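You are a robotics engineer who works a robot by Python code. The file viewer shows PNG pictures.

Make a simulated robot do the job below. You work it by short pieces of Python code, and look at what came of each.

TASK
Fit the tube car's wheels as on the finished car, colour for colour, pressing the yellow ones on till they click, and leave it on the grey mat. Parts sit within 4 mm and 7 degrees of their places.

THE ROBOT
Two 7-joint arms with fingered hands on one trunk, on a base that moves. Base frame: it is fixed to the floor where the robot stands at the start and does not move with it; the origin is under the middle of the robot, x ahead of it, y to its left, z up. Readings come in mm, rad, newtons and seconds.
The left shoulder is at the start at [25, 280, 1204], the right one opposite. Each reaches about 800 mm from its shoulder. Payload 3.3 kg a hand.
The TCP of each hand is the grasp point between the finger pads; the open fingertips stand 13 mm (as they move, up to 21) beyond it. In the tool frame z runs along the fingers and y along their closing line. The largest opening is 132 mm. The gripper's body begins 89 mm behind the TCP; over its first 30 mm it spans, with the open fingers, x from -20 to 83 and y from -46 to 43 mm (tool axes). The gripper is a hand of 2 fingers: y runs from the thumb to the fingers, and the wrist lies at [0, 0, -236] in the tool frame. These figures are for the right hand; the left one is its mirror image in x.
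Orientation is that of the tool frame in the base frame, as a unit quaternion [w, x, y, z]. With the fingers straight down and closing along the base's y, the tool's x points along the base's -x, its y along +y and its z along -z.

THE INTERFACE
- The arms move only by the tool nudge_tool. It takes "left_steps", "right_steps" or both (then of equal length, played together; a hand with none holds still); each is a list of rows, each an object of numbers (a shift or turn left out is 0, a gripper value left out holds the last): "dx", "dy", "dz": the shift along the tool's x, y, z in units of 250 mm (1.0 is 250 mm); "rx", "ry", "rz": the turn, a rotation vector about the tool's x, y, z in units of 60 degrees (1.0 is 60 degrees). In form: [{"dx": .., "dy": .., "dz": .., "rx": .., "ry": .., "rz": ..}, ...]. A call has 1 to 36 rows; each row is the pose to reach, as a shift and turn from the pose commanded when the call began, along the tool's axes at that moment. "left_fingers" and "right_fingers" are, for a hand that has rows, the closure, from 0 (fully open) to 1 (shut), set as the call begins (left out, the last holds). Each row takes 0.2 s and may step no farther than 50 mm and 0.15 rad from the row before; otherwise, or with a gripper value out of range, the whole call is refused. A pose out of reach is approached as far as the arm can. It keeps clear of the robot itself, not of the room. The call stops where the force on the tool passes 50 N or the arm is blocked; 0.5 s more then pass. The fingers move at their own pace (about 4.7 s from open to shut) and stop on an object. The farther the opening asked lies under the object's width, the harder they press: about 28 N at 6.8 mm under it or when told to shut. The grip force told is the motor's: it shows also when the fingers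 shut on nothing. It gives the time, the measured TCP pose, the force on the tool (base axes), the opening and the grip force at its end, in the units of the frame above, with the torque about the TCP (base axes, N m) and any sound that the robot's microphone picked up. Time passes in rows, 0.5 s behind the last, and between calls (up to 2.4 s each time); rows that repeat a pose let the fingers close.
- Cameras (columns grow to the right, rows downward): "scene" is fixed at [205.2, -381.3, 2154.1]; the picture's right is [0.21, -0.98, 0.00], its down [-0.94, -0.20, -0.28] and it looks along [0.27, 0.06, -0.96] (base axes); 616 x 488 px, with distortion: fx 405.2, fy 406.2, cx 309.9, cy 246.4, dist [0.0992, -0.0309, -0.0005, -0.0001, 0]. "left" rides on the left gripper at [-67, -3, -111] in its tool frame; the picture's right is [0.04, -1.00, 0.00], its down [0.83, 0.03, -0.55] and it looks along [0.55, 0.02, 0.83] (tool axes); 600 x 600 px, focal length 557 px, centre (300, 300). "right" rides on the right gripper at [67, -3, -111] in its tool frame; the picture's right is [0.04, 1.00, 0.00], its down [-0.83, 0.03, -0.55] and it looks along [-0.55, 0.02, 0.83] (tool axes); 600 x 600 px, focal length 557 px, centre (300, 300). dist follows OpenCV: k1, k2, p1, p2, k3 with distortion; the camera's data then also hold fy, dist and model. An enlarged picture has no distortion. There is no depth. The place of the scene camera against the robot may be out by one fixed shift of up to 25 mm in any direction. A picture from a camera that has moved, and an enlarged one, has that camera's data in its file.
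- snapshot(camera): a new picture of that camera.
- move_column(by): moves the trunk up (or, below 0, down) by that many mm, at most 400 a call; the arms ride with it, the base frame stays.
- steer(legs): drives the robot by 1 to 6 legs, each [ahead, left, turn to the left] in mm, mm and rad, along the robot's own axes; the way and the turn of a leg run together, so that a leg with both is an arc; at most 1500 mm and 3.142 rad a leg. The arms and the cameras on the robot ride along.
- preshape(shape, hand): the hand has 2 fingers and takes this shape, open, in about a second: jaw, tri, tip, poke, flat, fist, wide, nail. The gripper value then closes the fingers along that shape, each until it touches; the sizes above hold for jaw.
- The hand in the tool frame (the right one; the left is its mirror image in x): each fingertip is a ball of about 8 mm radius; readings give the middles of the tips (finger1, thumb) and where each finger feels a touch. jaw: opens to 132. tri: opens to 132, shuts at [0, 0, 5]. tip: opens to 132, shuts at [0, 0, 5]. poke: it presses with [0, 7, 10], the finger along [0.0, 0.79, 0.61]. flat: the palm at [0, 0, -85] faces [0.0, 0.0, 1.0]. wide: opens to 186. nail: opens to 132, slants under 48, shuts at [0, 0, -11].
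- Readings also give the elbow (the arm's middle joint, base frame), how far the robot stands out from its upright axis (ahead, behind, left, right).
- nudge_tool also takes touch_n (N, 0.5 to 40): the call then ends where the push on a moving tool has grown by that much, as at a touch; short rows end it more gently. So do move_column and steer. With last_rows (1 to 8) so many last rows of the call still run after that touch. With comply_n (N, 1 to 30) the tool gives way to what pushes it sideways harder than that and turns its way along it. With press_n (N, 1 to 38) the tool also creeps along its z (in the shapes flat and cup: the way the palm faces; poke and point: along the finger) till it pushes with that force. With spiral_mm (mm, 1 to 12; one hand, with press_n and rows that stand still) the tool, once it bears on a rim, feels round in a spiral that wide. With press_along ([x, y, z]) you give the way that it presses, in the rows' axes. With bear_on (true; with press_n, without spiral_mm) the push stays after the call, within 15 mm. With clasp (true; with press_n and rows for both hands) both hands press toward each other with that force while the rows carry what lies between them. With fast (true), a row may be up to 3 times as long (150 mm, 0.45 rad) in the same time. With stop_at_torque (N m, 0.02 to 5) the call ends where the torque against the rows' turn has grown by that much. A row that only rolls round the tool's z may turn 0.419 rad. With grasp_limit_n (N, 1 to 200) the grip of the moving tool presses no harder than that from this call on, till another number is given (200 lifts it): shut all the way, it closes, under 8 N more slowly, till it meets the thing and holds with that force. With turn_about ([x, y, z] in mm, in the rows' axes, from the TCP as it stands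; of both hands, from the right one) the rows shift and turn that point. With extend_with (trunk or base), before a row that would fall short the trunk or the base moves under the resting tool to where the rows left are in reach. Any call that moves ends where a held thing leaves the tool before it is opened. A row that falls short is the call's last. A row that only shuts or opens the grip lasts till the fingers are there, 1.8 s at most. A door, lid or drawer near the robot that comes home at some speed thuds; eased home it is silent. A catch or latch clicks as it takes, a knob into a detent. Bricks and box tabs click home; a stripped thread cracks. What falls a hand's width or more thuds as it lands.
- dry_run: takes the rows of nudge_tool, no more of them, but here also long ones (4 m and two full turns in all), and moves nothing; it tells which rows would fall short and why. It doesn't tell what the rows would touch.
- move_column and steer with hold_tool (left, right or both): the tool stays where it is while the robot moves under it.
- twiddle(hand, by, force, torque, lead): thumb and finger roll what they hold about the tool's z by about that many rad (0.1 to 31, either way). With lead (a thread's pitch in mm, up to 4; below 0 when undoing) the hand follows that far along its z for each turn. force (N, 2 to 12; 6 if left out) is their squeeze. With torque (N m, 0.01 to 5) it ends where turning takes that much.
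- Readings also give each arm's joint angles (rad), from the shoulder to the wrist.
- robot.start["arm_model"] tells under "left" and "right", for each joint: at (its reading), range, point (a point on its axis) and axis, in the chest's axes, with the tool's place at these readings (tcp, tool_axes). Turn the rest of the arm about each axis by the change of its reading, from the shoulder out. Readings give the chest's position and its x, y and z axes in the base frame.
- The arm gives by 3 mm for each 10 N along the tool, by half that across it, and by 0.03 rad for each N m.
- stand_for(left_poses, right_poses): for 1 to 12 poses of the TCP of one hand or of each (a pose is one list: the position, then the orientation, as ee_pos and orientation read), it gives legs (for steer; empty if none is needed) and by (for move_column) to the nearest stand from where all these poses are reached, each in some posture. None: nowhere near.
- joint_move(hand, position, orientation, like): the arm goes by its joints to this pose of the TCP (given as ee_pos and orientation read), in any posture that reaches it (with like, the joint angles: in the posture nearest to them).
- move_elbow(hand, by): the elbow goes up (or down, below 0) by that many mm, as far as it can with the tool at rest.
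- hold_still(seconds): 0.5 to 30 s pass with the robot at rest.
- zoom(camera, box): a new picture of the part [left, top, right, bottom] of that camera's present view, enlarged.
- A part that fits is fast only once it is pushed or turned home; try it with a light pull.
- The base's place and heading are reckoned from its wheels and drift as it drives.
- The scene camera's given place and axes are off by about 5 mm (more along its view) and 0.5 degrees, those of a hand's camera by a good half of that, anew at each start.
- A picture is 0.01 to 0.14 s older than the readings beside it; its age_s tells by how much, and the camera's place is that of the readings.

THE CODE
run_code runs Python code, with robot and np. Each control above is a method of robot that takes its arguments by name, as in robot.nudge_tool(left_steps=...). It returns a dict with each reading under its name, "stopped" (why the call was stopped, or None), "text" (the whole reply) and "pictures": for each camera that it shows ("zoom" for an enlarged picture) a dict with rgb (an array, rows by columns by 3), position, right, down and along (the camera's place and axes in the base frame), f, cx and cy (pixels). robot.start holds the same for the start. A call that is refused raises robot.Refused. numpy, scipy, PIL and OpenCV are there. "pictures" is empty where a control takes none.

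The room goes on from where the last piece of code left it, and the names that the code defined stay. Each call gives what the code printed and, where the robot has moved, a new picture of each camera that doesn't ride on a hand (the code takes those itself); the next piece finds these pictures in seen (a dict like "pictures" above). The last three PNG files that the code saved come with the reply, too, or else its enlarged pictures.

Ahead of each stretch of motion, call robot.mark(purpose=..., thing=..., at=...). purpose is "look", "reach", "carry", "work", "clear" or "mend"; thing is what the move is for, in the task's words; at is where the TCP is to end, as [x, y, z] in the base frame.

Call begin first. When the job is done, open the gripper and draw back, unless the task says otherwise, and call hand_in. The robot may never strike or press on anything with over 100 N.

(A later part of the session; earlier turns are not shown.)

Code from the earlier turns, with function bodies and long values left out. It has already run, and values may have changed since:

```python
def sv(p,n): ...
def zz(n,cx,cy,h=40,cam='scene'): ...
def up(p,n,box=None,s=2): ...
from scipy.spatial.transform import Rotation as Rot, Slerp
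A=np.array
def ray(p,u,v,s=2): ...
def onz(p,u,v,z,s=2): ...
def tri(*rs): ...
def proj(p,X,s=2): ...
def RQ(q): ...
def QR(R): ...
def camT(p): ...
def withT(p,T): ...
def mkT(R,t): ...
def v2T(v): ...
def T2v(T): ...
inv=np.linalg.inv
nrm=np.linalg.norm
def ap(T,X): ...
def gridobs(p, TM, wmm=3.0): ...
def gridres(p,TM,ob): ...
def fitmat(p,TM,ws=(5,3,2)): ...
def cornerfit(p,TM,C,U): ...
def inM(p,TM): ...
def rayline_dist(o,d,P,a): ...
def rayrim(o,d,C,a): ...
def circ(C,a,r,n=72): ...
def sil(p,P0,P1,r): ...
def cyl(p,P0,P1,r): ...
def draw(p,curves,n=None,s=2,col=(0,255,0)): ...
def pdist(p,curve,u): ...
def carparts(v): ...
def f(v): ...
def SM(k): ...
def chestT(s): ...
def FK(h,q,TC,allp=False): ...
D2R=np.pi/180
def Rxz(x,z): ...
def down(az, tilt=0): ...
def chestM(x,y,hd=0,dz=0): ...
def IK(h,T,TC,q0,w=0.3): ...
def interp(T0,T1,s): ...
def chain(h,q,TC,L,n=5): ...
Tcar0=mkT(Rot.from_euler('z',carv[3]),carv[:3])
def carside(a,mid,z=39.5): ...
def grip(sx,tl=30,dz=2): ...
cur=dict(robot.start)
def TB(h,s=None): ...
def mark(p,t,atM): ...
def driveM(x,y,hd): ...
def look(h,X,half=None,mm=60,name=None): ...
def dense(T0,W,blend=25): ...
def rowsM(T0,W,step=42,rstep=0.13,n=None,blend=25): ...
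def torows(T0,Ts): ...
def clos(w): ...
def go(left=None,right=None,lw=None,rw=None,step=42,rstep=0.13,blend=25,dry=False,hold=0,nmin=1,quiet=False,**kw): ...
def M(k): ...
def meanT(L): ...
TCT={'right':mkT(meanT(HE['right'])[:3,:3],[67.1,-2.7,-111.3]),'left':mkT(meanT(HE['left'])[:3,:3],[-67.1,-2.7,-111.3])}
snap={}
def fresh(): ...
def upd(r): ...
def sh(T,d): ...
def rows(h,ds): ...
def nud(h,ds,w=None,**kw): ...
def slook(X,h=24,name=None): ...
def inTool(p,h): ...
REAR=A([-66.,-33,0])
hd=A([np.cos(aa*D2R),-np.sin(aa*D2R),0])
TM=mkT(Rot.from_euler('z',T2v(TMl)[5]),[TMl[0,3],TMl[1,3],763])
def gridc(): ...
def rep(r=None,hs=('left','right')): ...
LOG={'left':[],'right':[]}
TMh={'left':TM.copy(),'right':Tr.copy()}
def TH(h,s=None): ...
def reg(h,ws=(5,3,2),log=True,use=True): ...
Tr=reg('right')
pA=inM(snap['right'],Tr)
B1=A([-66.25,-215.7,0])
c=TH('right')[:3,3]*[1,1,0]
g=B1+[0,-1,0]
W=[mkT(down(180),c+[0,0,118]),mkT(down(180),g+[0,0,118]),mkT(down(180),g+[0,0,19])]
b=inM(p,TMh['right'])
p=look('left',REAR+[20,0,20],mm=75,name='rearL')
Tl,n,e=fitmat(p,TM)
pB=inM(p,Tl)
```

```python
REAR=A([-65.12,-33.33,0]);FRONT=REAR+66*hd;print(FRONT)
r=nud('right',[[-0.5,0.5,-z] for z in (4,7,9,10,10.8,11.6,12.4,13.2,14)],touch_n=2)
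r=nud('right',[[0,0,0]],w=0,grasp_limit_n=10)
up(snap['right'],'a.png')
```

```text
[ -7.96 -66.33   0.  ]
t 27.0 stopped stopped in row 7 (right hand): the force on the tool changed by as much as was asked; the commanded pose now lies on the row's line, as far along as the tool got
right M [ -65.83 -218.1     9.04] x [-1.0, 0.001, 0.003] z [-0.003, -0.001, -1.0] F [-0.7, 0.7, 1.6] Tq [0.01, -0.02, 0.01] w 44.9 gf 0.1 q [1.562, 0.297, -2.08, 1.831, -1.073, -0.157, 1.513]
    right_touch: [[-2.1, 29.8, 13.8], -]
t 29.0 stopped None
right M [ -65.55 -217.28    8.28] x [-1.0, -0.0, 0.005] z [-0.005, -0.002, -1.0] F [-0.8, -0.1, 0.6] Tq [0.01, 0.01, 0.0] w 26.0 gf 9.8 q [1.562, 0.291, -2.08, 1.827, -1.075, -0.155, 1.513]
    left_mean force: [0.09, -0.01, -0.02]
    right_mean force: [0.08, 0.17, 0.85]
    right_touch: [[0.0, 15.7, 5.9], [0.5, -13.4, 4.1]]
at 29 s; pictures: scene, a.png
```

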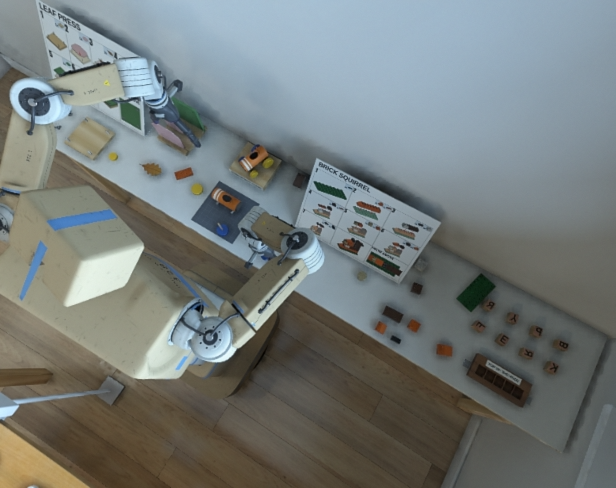

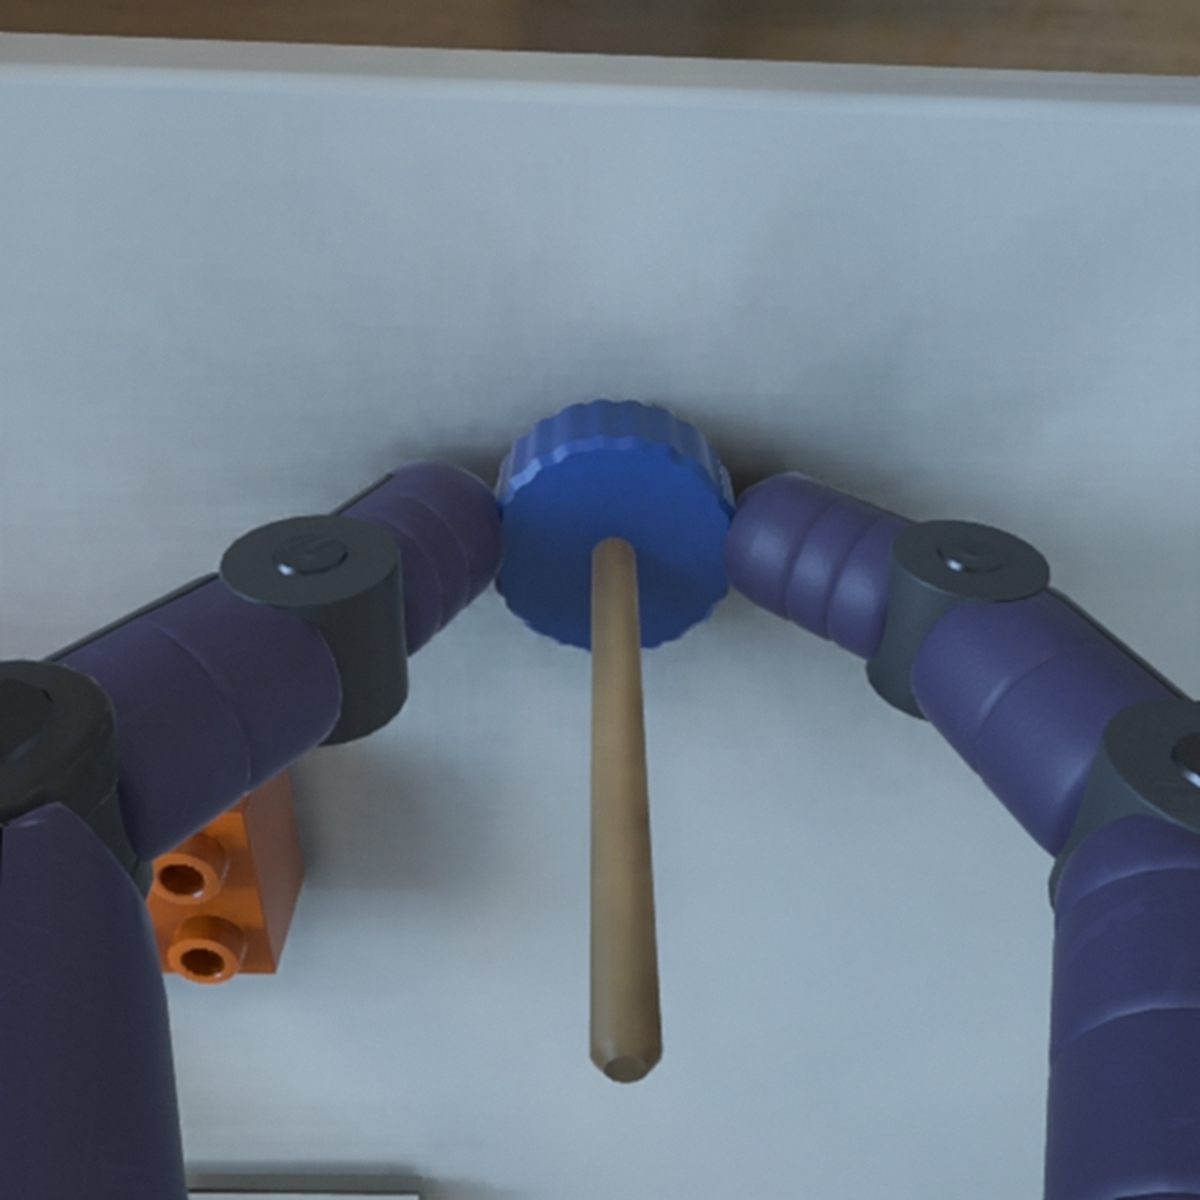

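```python
mark('carry','small blue wheel',FRONT+[0,0,13])
c=TH('right')[:3,3]*[1,1,0];g=FRONT+[-0.6,-1.6,0]
go(right=[mkT(down(180),c+[0,0,50]),mkT(down(180),g+[0,-5,50]),mkT(down(180),g+[0,0,16])],step=34,blend=25)
Tr=reg('right');pA=inM(snap['right'],Tr);up(pA,'a.png')
def lreg(X,mm=75,h='left'):
    p=look(h,X,mm=mm);T,n,e=fitmat(p,TMh[h]);print(h,n,round(e,2));return inM(p,T)
pB=lreg(FRONT+[-20,20,20]);up(pB,'b.png')
```

```text
rows 8
t 31.7 stopped None
right M [ -9.74 -66.88  16.91] x [-1.0, 0.002, 0.002] z [-0.002, -0.001, -1.0] F [-0.3, -0.7, -0.5] Tq [0.04, 0.02, -0.01] w 26.0 gf 10.5 q [1.534, -0.246, -2.068, 1.107, -1.107, 0.154, 1.412]
    right_touch: [[-0.3, 16.1, 5.5], [-0.4, -14.3, 4.4]]
right reg 76 0.13 TCP [ -9.31 -66.89  17.03] minus reading [ 1.61 -4.25 -2.55] rot [ 0.38  0.   -0.26]
left 121 0.05
at 32 s; pictures: scene, a.png, b.png
```

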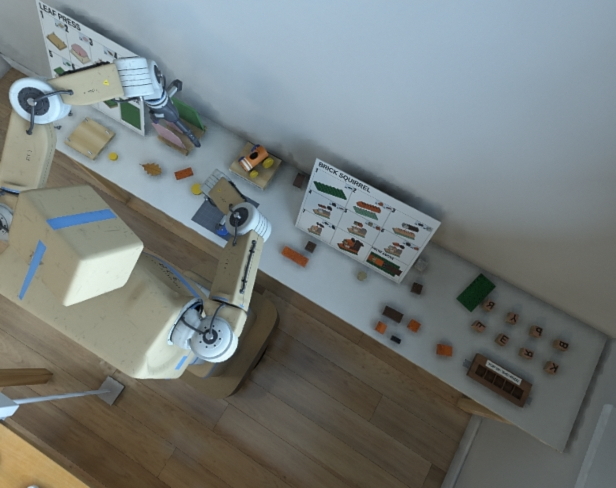

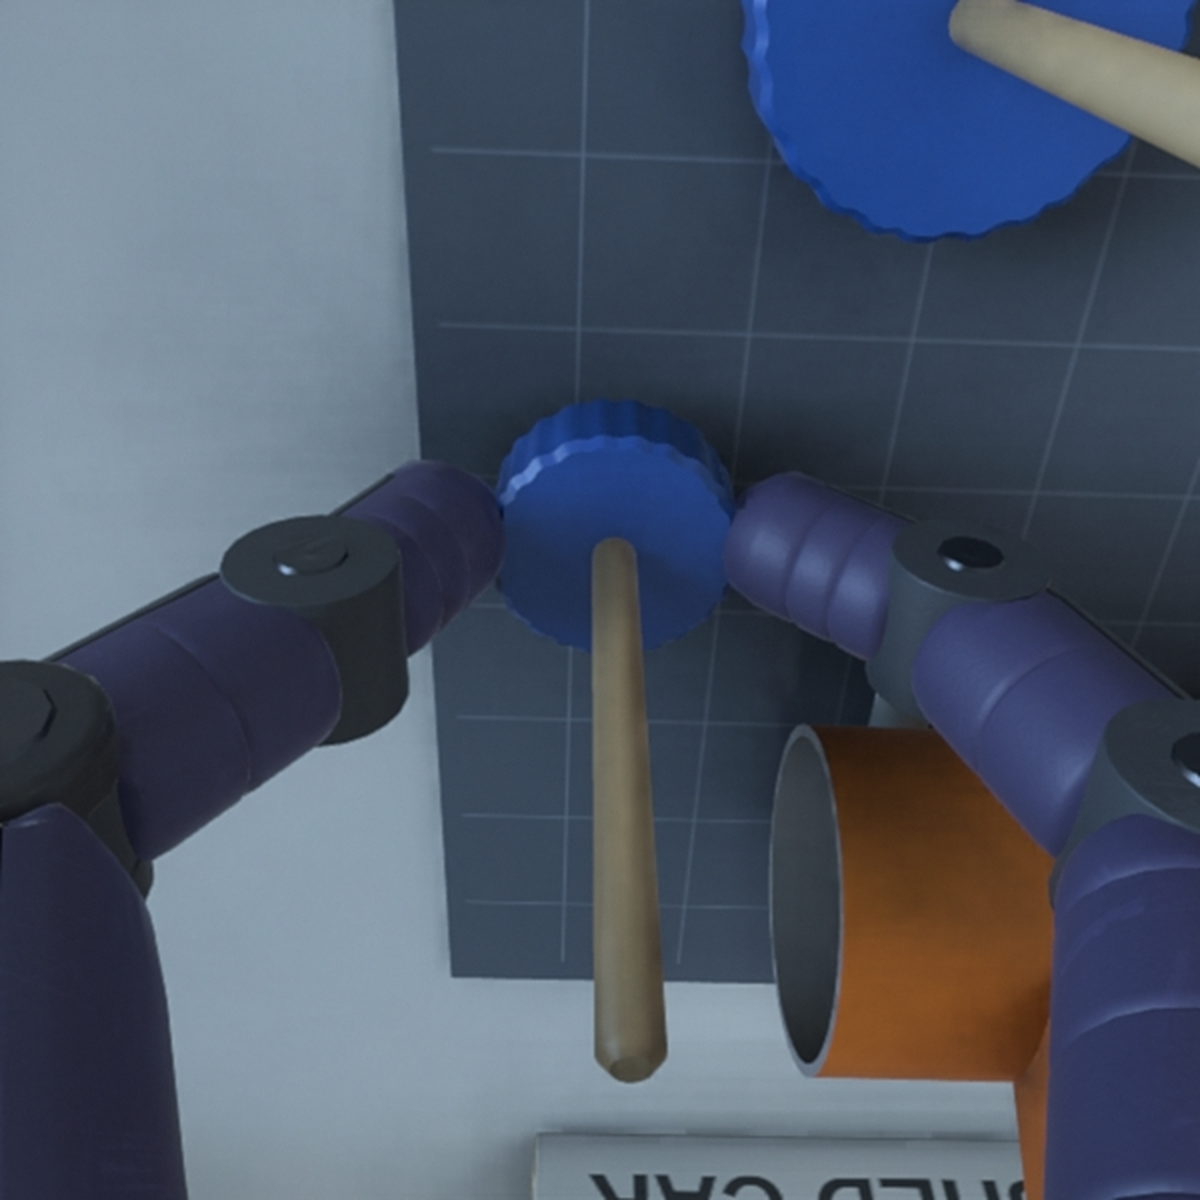

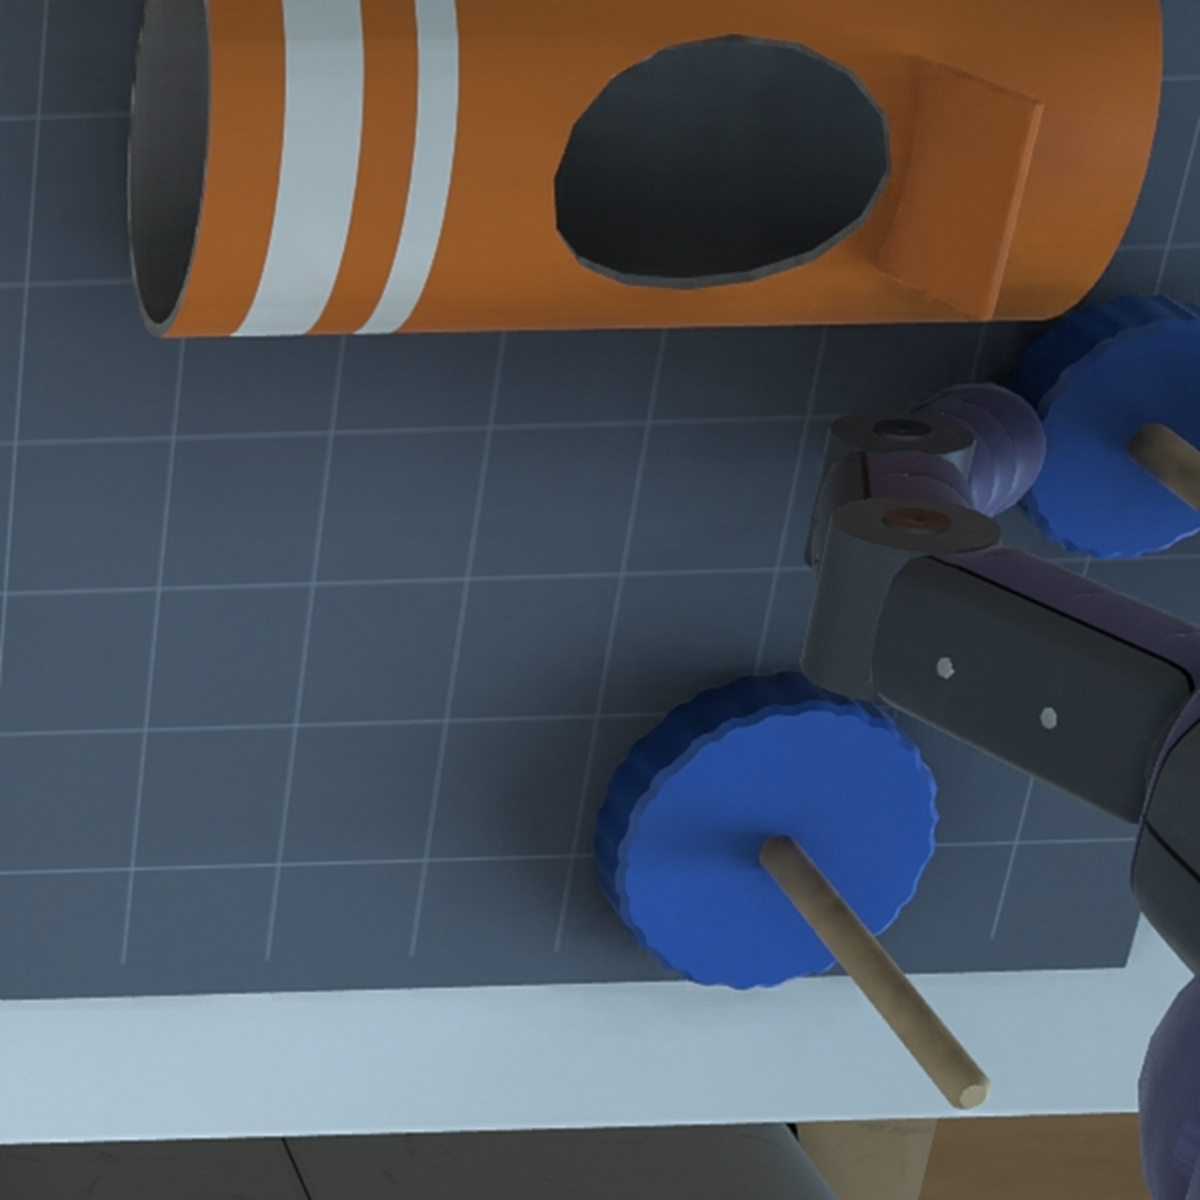

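```python
X,e=tri(ray(pA,614,556),ray(pB,1150,444));print(X,e,nrm((X-REAR)[:2]),onz(pB,972,1095,77.38))
err=66.05-nrm((X-REAR)[:2]);d=hd*err*0.6
r=nud('right',[d+[0,0,-z] for z in (2.5,4.2,5.2,6,6.7,7.4,8.1,8.8)],touch_n=1.5)
Tr=reg('right');pA=inM(snap['right'],Tr);up(pA,'a.png')
X=onz(pA,614,556,11);print(X,nrm((X-REAR)[:2]))
```

```text
[ -8.94 -65.27  17.09] [0.0, 0.0] 64.62345639666846 [-65.05 -33.19  77.38]
t 33.3 stopped stopped in row 5 (right hand): the force on the tool changed by as much as was asked; the commanded pose now lies on the row's line, as far along as the tool got
right M [ -9.07 -68.29  11.25] x [-1.0, -0.001, 0.001] z [-0.001, 0.0, -1.0] F [0.4, 0.5, 1.5] Tq [0.03, -0.02, 0.04] w 26.0 gf 10.4 q [1.52, -0.248, -2.079, 1.091, -1.098, 0.15, 1.403]
    right_touch: [[-0.3, 15.5, 6.2], [0.3, -14.0, 3.5]]
right reg 72 0.13 TCP [ -9.08 -67.57  11.02] minus reading [ 1.6  -3.53 -2.78] rot [ 0.26  0.06 -0.4 ]
[ -8.69 -65.92  11.  ] 65.15882491620486
at 33 s; pictures: scene, a.png
```

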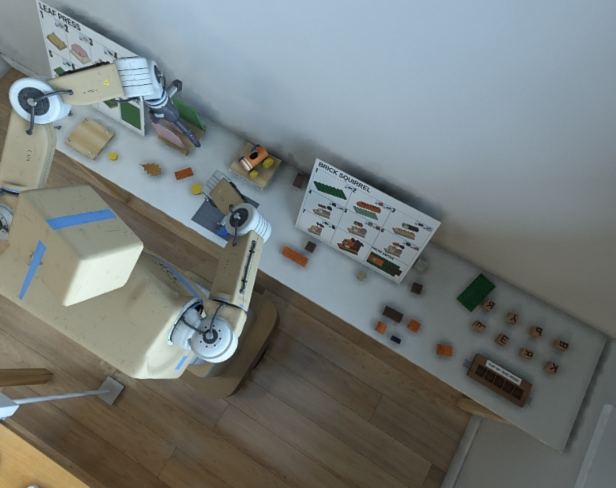

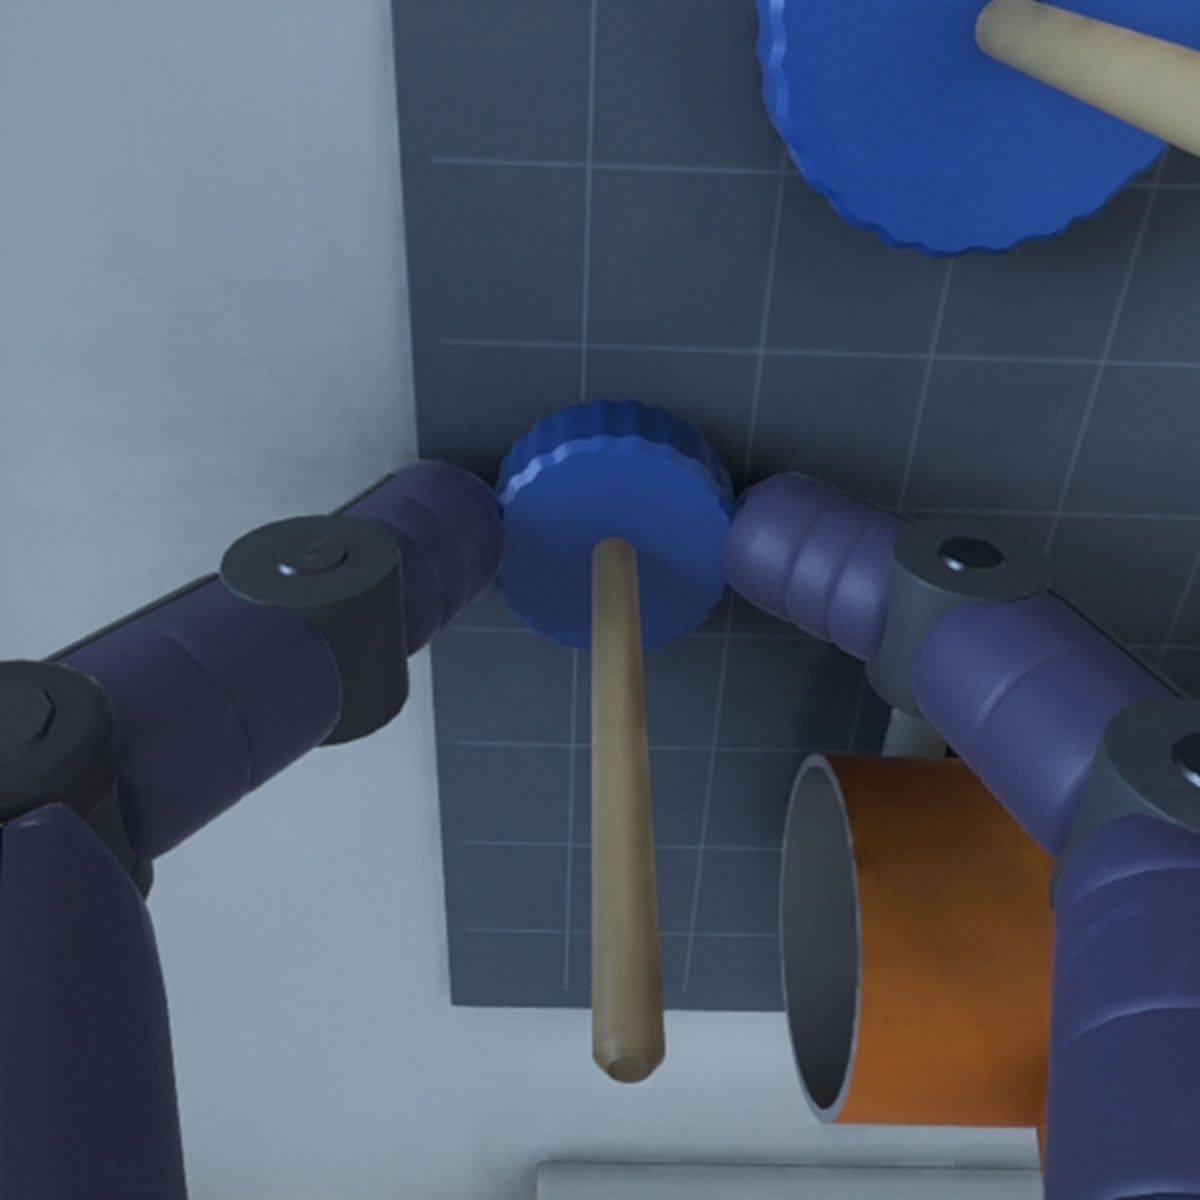

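```python
r=nud('right',[hd*0.9+[0,0,0.2]])
Tr=reg('right');pA=inM(snap['right'],Tr)
X=onz(pA,614,556,11);print(X,nrm((X-REAR)[:2]))
def blue(p,c,R): c=A(c)*[1,1,0];return cyl(p,c,c+[0,0,11],R)+cyl(p,c+[0,0,11],c+[0,0,75],2.5)+[circ(c+[0,0,77.4],[0,0,1],1.5)]
draw(pA,blue(pA,X,15)+blue(pA,REAR,21),'a.png');
```

```text
t 33.7 stopped None
right M [ -6.9  -67.37  11.86] x [-1.0, 0.0, 0.002] z [-0.002, 0.001, -1.0] F [0.1, -0.2, 0.0] Tq [-0.04, 0.03, 0.0] w 26.0 gf 10.0 q [1.52, -0.248, -2.079, 1.087, -1.098, 0.154, 1.4]
    right_touch: [[0.0, 16.1, 5.4], [0.0, -13.5, 4.4]]
right reg 68 0.21 TCP [ -8.29 -68.06  11.71] minus reading [ 0.2  -4.21 -2.94] rot [ 0.11  0.08 -0.44]
[ -7.49 -66.38  11.  ] 66.43001682081876
at 34 s; pictures: scene, a.png
```

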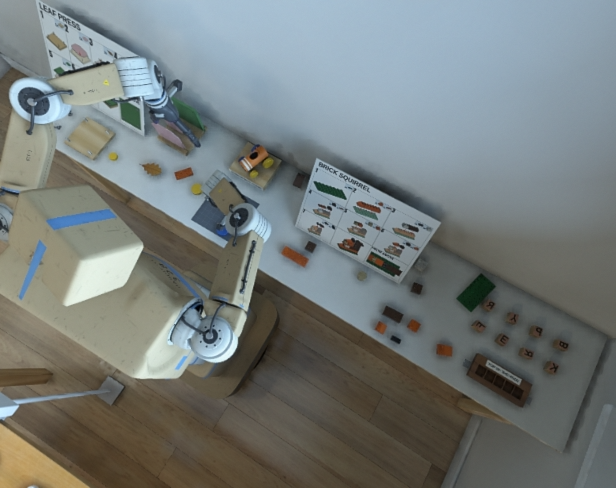

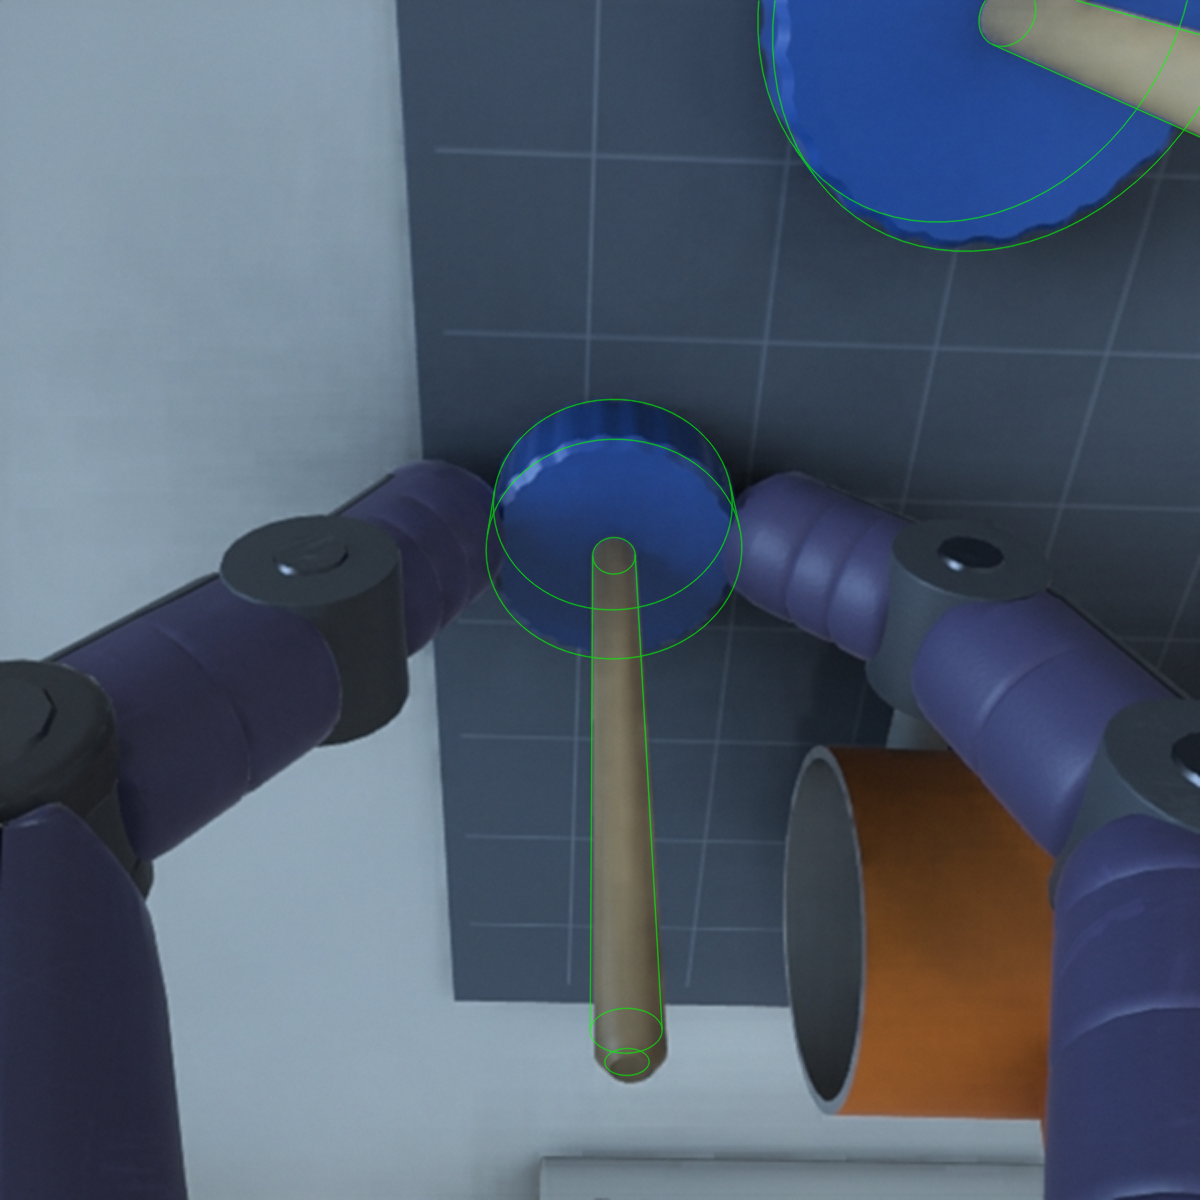

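```python
mark('clear','small blue wheel',FRONT+[0,0,110])
r=nud('right',[[0,0,0]],w=40)
Tr=reg('right');pA=inM(snap['right'],Tr);up(pA,'a.png')
pB=lreg(FRONT+[-10,0,10],mm=70);up(pB,'b.png')
```

```text
t 34.7 stopped None
right M [ -8.27 -67.98  11.84] x [-1.0, -0.0, 0.002] z [-0.002, 0.001, -1.0] F [0.9, -1.0, 0.8] Tq [0.03, -0.01, -0.01] w 39.8 gf 0.0 q [1.52, -0.248, -2.079, 1.087, -1.098, 0.154, 1.4]
    left_mean force: [-0.17, 0.06, 0.06]
    right_mean force: [-0.02, 0.14, 0.03]
right reg 67 0.16 TCP [ -8.26 -68.05  11.9 ] minus reading [ 0.22 -4.28 -2.88] rot [ 0.01  0.15 -0.49]
left 95 0.04
at 35 s; pictures: scene, a.png, b.png
```

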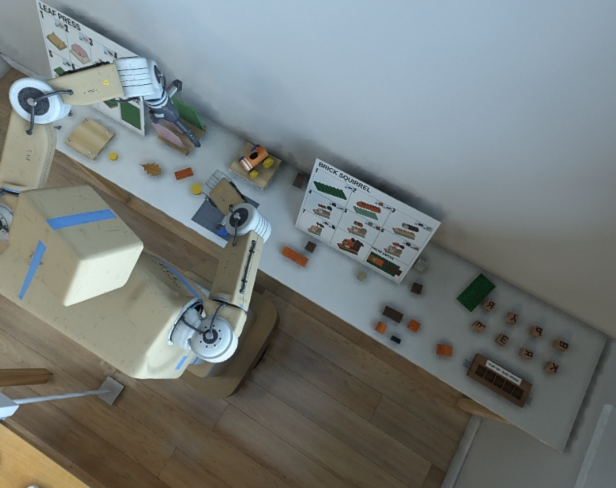

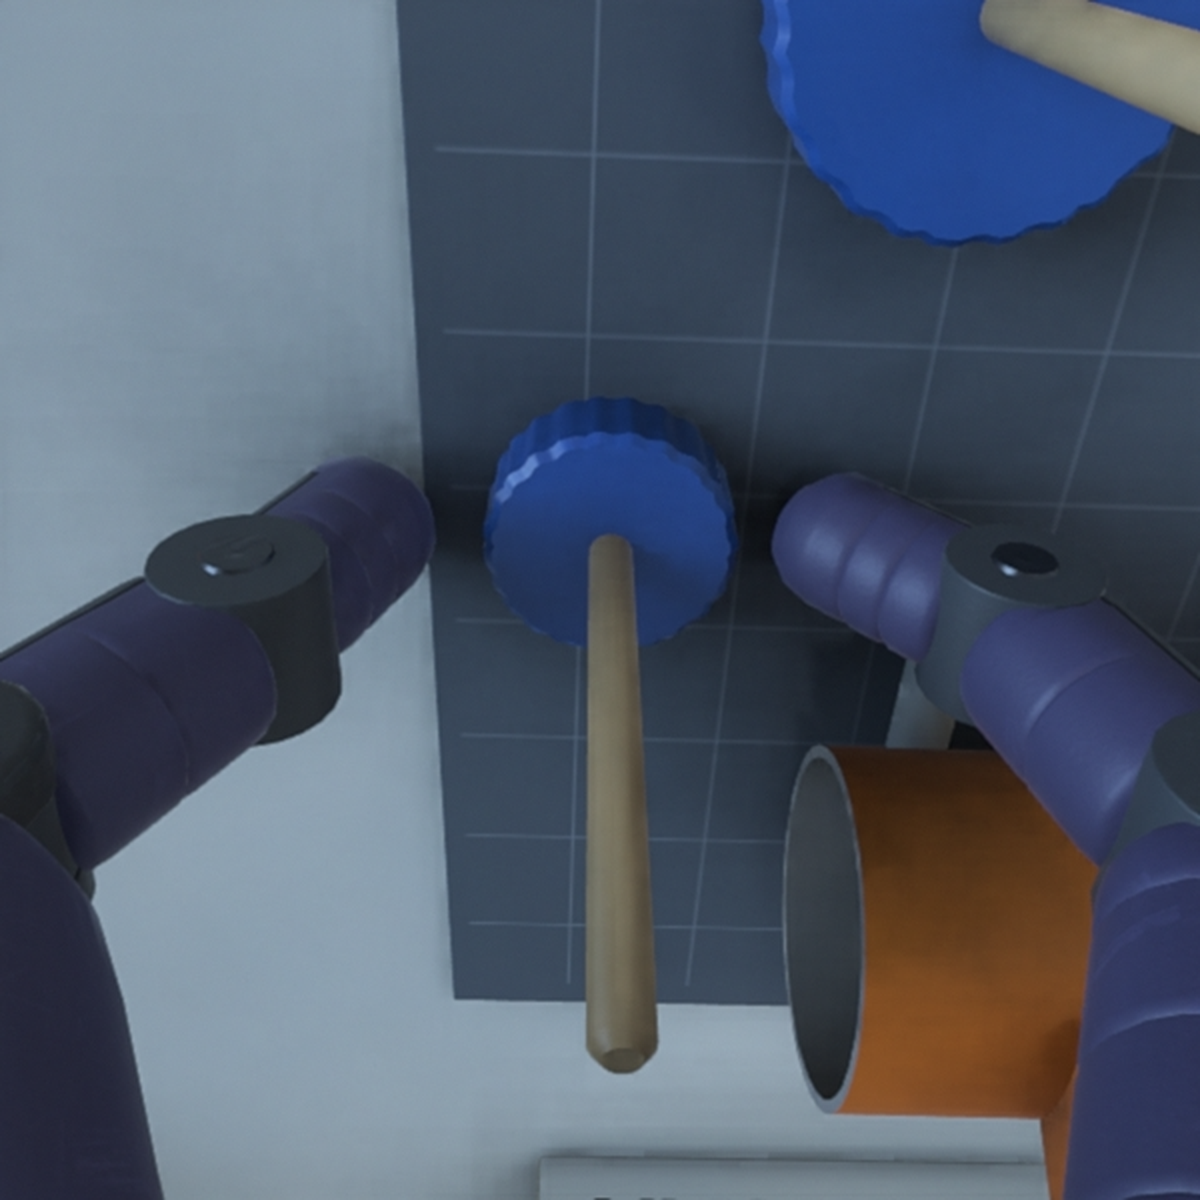

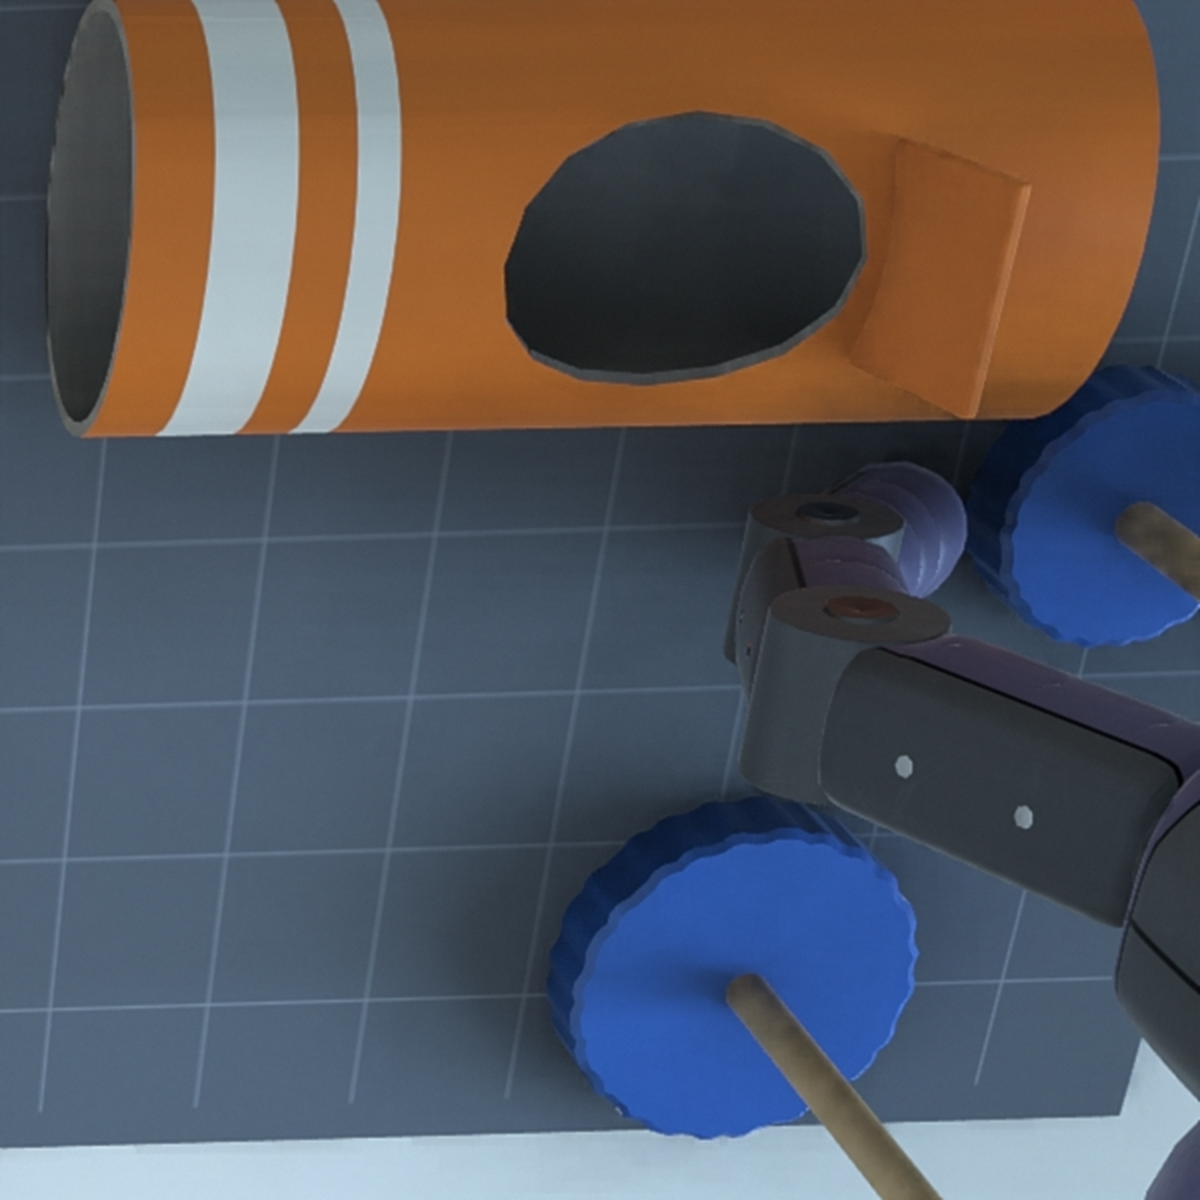

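```python
X,e=tri(ray(pA,611,552),ray(pB,1137,523));print(X,e,nrm((X-REAR)[:2]),onz(pA,623,1061,77.4),onz(pB,747,994,11))
FRONT=X*[1,1,0]
def handpts(h,w):
    a=w/2+8-27;P=[]
    for ch in ([(27+a,4.6,8.5),(42+a*.85,-17,12),(51+a*.6,-46.5,14),(22,-92,14)],[(-27-a,4,9),(-33-a*.85,-20.6,13),(-49-a*.6,-46,15),(-22,-92,14)]):
        for p,q in zip(ch[:-1],ch[1:]):
            for s in np.linspace(0,1,5):
                v=A(p)*(1-s)+A(q)*s;P.append([0,v[0],v[1],v[2]])
    sx=1 if h=='right' else -1
    P+=[[0,y,-110,24] for y in(-20,0,20)]+[[0,0,-150,42],[0,0,-200,50],[0,0,-236,55],[sx*74,0,-116,24],[sx*50,0,-135,16]]
    return A(P,float)
def segd(P,a,b):
    t=np.clip((P-a)@(b-a)/((b-a)@(b-a)),0,1);return nrm(P-a-t[:,None]*(b-a),axis=1)
def clear(h,w,Ts,obs):
    H=handpts(h,w);return A([min((segd(ap(T,H[:,:3]),a,b)-H[:,3]-r).min() for a,b,r in obs) for T in Ts]).round()
axles=[(REAR,REAR+[0,0,76],2.5),(FRONT,FRONT+[0,0,76],2.5)]
# tool pose in the car frame; camera-derived TCP sits about (0,+1,-2) off the true one
G=sh(grip(-1,28,2),[3,0,0])@mkT(np.eye(3),[0,-1.2,2])
Tg=Tcar0@G;print(Tg)
c=TH('right')[:3,3]*[1,1,0]
Tpre=Tg@mkT(np.eye(3),[0,0,-45])
WR=[mkT(down(180),c+[0,0,120]),sh(Tpre,[0,0,50]),Tpre]
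print(clear('right',56,rowsM(TH('right'),WR),axles))
print(clear('right',56,rowsM(Tpre,[Tg],step=10),axles))
Y1=A([-34.5,474.4,0])
WL=[mkT(down(-90),Y1+[0,0,110]),mkT(down(-90),Y1+[0,0,60])]
go(left=WL,right=WR,dry=True)
go(right=WR+[Tg],dry=True)
```

```text
[ -7.72 -66.73  10.72] [0.0, 0.0] 66.4155805130787 [ -7.26 -66.49  77.4 ] [-65.44 -33.42  11.  ]
[[-0.01 -0.88  0.47 35.09]
 [-1.    0.01 -0.01 13.6 ]
 [ 0.   -0.47 -0.88 30.14]
 [ 0.    0.    0.    1.  ]]
[24. 24. 29. 41. 39. 38. 39. 42. 46. 52. 53. 53. 53. 52. 52. 50. 37. 33.]
[33. 33. 34. 35. 37. 35. 32.]
18 right hand would fall short: row 6, 7, 8, 9, 10, 11, 12, 13, 14, 15, 16, 17, 18 (row 6: the arm would meet the robot's body; short by 3.0 mm and 0.07 rad; no clear posture reaches the last pose from here; it does with the base 71.0 mm ahead and 71.0 to the left; it does with the tool turned by [-0.087, -0.244, 0.0] rad about the base axes; with extend_with the robot looks for a place from which the rows are in reach)
left fingertips at the last pose, as now bent (base frame): [[723.0, 514.0, 820.0], [863.0, 462.0, 821.0]]
right fingertips at the last pose, as now bent (base frame): [[659.0, 49.0, 817.0], [706.0, 31.0, 844.0]]
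19 right hand would fall short: row 6, 7, 8, 9, 10, 11, 12, 13, 14, 15, 16, 17, 18, 19 (row 6: the arm would meet the robot's body; short by 3.0 mm and 0.07 rad; no clear posture reaches the last pose from here; it does with the base 71.0 mm ahead and 71.0 to the left; it does with the tool turned by [0.227, 0.122, 0.087] rad about the base axes; with extend_with the robot looks for a place from which the rows are in reach)
right fingertips at the last pose, as now bent (base frame): [[679.0, 42.0, 777.0], [726.0, 24.0, 804.0]]
at 35 s; pictures: scene
```

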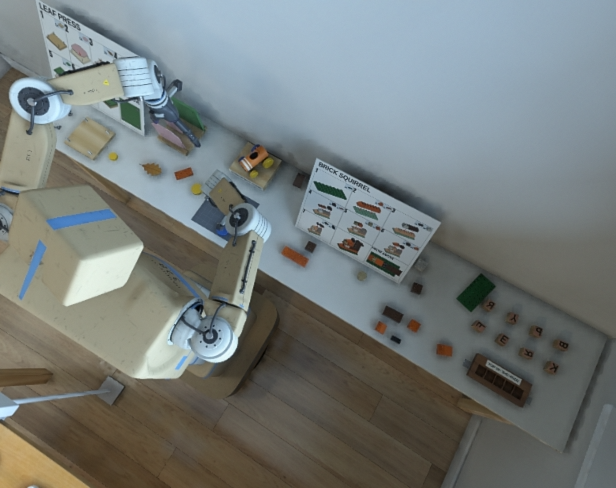

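```python
def P7(T): B=TM@T;return [float(x) for x in B[:3,3]]+QR(Rot.from_matrix(B[:3,:3]))
def robM(): x,y,h=cur['robot x, y, heading'];return ap(inv(TM),[x,y,0])[:2],(h-np.arctan2(TM[1,0],TM[0,0]))/D2R
print(robM())
mid=(REAR+FRONT)/2;aa=-np.arctan2(*(FRONT-REAR)[[1,0]])/D2R;print(mid,aa)
Rp=dict(car=[sh(Tpre,[0,0,50]),Tg,sh(Tg,[0,0,90])],side=[carside(aa,mid,120)@G,carside(aa,mid,39)@G])
Lp=dict(y1=[mkT(down(-90),Y1+[0,0,z]) for z in(10,100)],press=[mkT(down(-30),X+[0,0,z]) for X in(FRONT,REAR) for z in(75,125)]+[mkT(down(-30),[19,137,10])])
def sf(**k):
    r=robot.stand_for(**{h+'_poses':[P7(T) for T in v] for h,v in k.items()});return r
for n,k in dict(all=dict(right=Rp['car']+Rp['side'],left=Lp['y1']+Lp['press']),pick=dict(right=Rp['car'],left=Lp['y1']),g=dict(right=[Tg]),work=dict(right=Rp['side'],left=Lp['press']),side=dict(right=Rp['side']),press=dict(left=Lp['press'])).items():
    r=sf(**k);print(n,r if r is None else r['text'])
```

```text
(array([-397.6 ,  -45.71]), np.float64(0.2959188854650763))
[-36.42 -50.03   0.  ] 30.194098851949406
all legs: None
by: None
pick legs: [[0.0, 75.0, 0.0]]
by: 0.0
g legs: [[0.0, 75.0, 0.0]]
by: 0.0
work legs: [[0.0, 0.0, -0.262]]
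by: 0.0
side legs: []
by: 0.0
press legs: [[0.0, 0.0, -0.262]]
by: 0.0
at 35 s; pictures: scene
```

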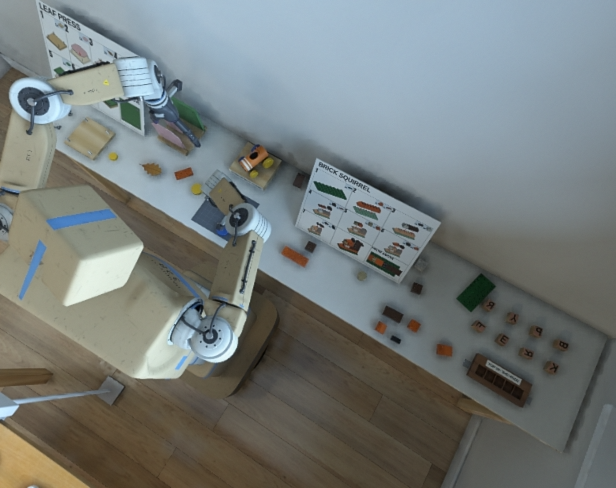

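```python
def asif(x,y,hdg):
    (rx,ry),rh=robM();Bn=mkT(Rot.from_euler('z',rh*D2R),[rx,ry,0]);Bc=mkT(Rot.from_euler('z',hdg*D2R),[x,y,0]);return Bn@inv(Bc)
def ok(S,**k):
    r=sf(**{h:[S@T for T in v] for h,v in k.items()});return 'legs: []' in r['text'] and 'by: 0.0' in r['text']
for y in(0,20,40,60,80):print('pick',y,ok(asif(-398,y,0),right=Rp['car']),ok(asif(-398,y,0),left=Lp['y1']))
for hdg in(0,-10):
  for y in(-60,-80,-100,-120,-150,-180):print('work',hdg,y,ok(asif(-398,y,hdg),right=Rp['side']),ok(asif(-398,y,hdg),left=Lp['press']))
S=asif(-398,50,0)
go(right=[mkT(down(180),c+[0,0,120])]+[S@T for T in WR[1:]+[Tg]],dry=True)
```

```text
pick 0 False True
pick 20 True True
pick 40 True True
pick 60 True True
pick 80 True True
work 0 -60 True False
work 0 -80 True False
work 0 -100 True False
work 0 -120 True False
work 0 -150 True True
work 0 -180 True True
work -10 -60 True True
work -10 -80 True True
work -10 -100 True True
work -10 -120 True True
work -10 -150 True True
work -10 -180 True True
19 every row is in reach
right fingertips at the last pose, as now bent (base frame): [[648.0, -47.0, 777.0], [695.0, -64.0, 804.0]]
at 35 s; pictures: scene
```

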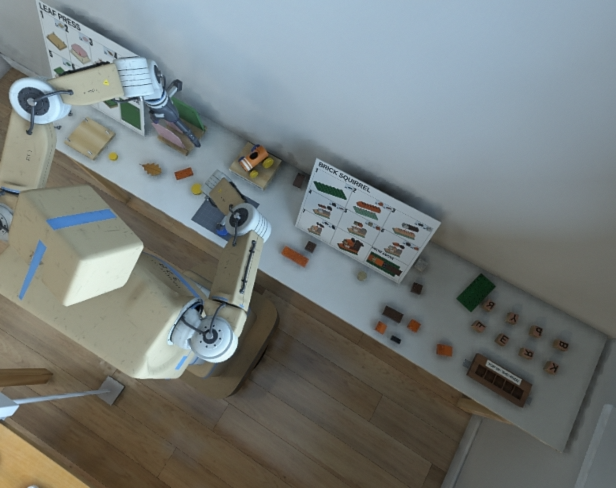

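```python
FRONT=A([-7.5,-66.6,0]);axles=[(REAR,REAR+[0,0,76],2.5),(FRONT,FRONT+[0,0,76],2.5)]
mark('clear','small blue wheel',c+[0,0,120])
go(right=[mkT(down(180),c+[0,0,120])],step=40,rw=56)
pB=lreg(FRONT+[-20,0,30],mm=80);draw(pB,blue(pB,FRONT,15)+blue(pB,REAR,21),'b.png')
mark('reach','tube car',Tg[:3,3])
r=driveM(-398,48,0);rep(r);print(robM())
Tr=reg('right',ws=(8,5,3,2));pA=inM(snap['right'],Tr)
def carcurves(p,T): return sum([cyl(p,ap(T,a),ap(T,b),r) for a,b,r in CAR],[])
CAR=[([-50,0,0],[50,0,0],21.75),([33,28,-25.45],[33,-28,-25.45],4.05),([-33,28,-25.45],[-33,-28,-25.45],4.05)]
draw(pA,gridc()+carcurves(pA,Tcar0),'a.png');up(snap['left'],'c.png',s=1)
```

```text
rows 5
t 36.1 stopped None
right M [ -8.83 -68.9  119.67] x [-1.0, -0.0, -0.001] z [0.001, 0.001, -1.0] F [-0.6, -0.2, 0.9] Tq [-0.04, -0.01, 0.02] w 55.4 gf 0.1 q [1.782, -0.18, -1.932, 1.302, -1.234, 0.278, 1.504]
left 161 0.04
t 37.6 stopped None
left M [ 66.64 237.27 310.06] x [-1.0, -0.002, 0.002] z [-0.002, -0.002, -1.0] F [-0.6, -0.1, -0.4] Tq [-0.03, 0.02, -0.01] w 131.7 gf 0.1 q [2.218, 0.129, -2.094, 1.155, -1.464, 0.73, -2.243]
right M [-10.12  23.97 118.66] x [-1.0, 0.007, -0.002] z [0.002, -0.001, -1.0] F [-0.5, 0.0, 0.3] Tq [-0.07, 0.01, -0.04] w 55.4 gf 0.0 q [1.78, -0.185, -1.934, 1.3, -1.236, 0.276, 1.506]
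(array([-396.06,   42.82]), np.float64(-0.10515157112650035))
right reg 135 0.08 TCP [ -8.66  24.81 119.6 ] minus reading [ 1.67 -3.44 -1.94] rot [ 0.17  0.07 -0.27]
at 38 s; pictures: scene, b.png, a.png, c.png
```

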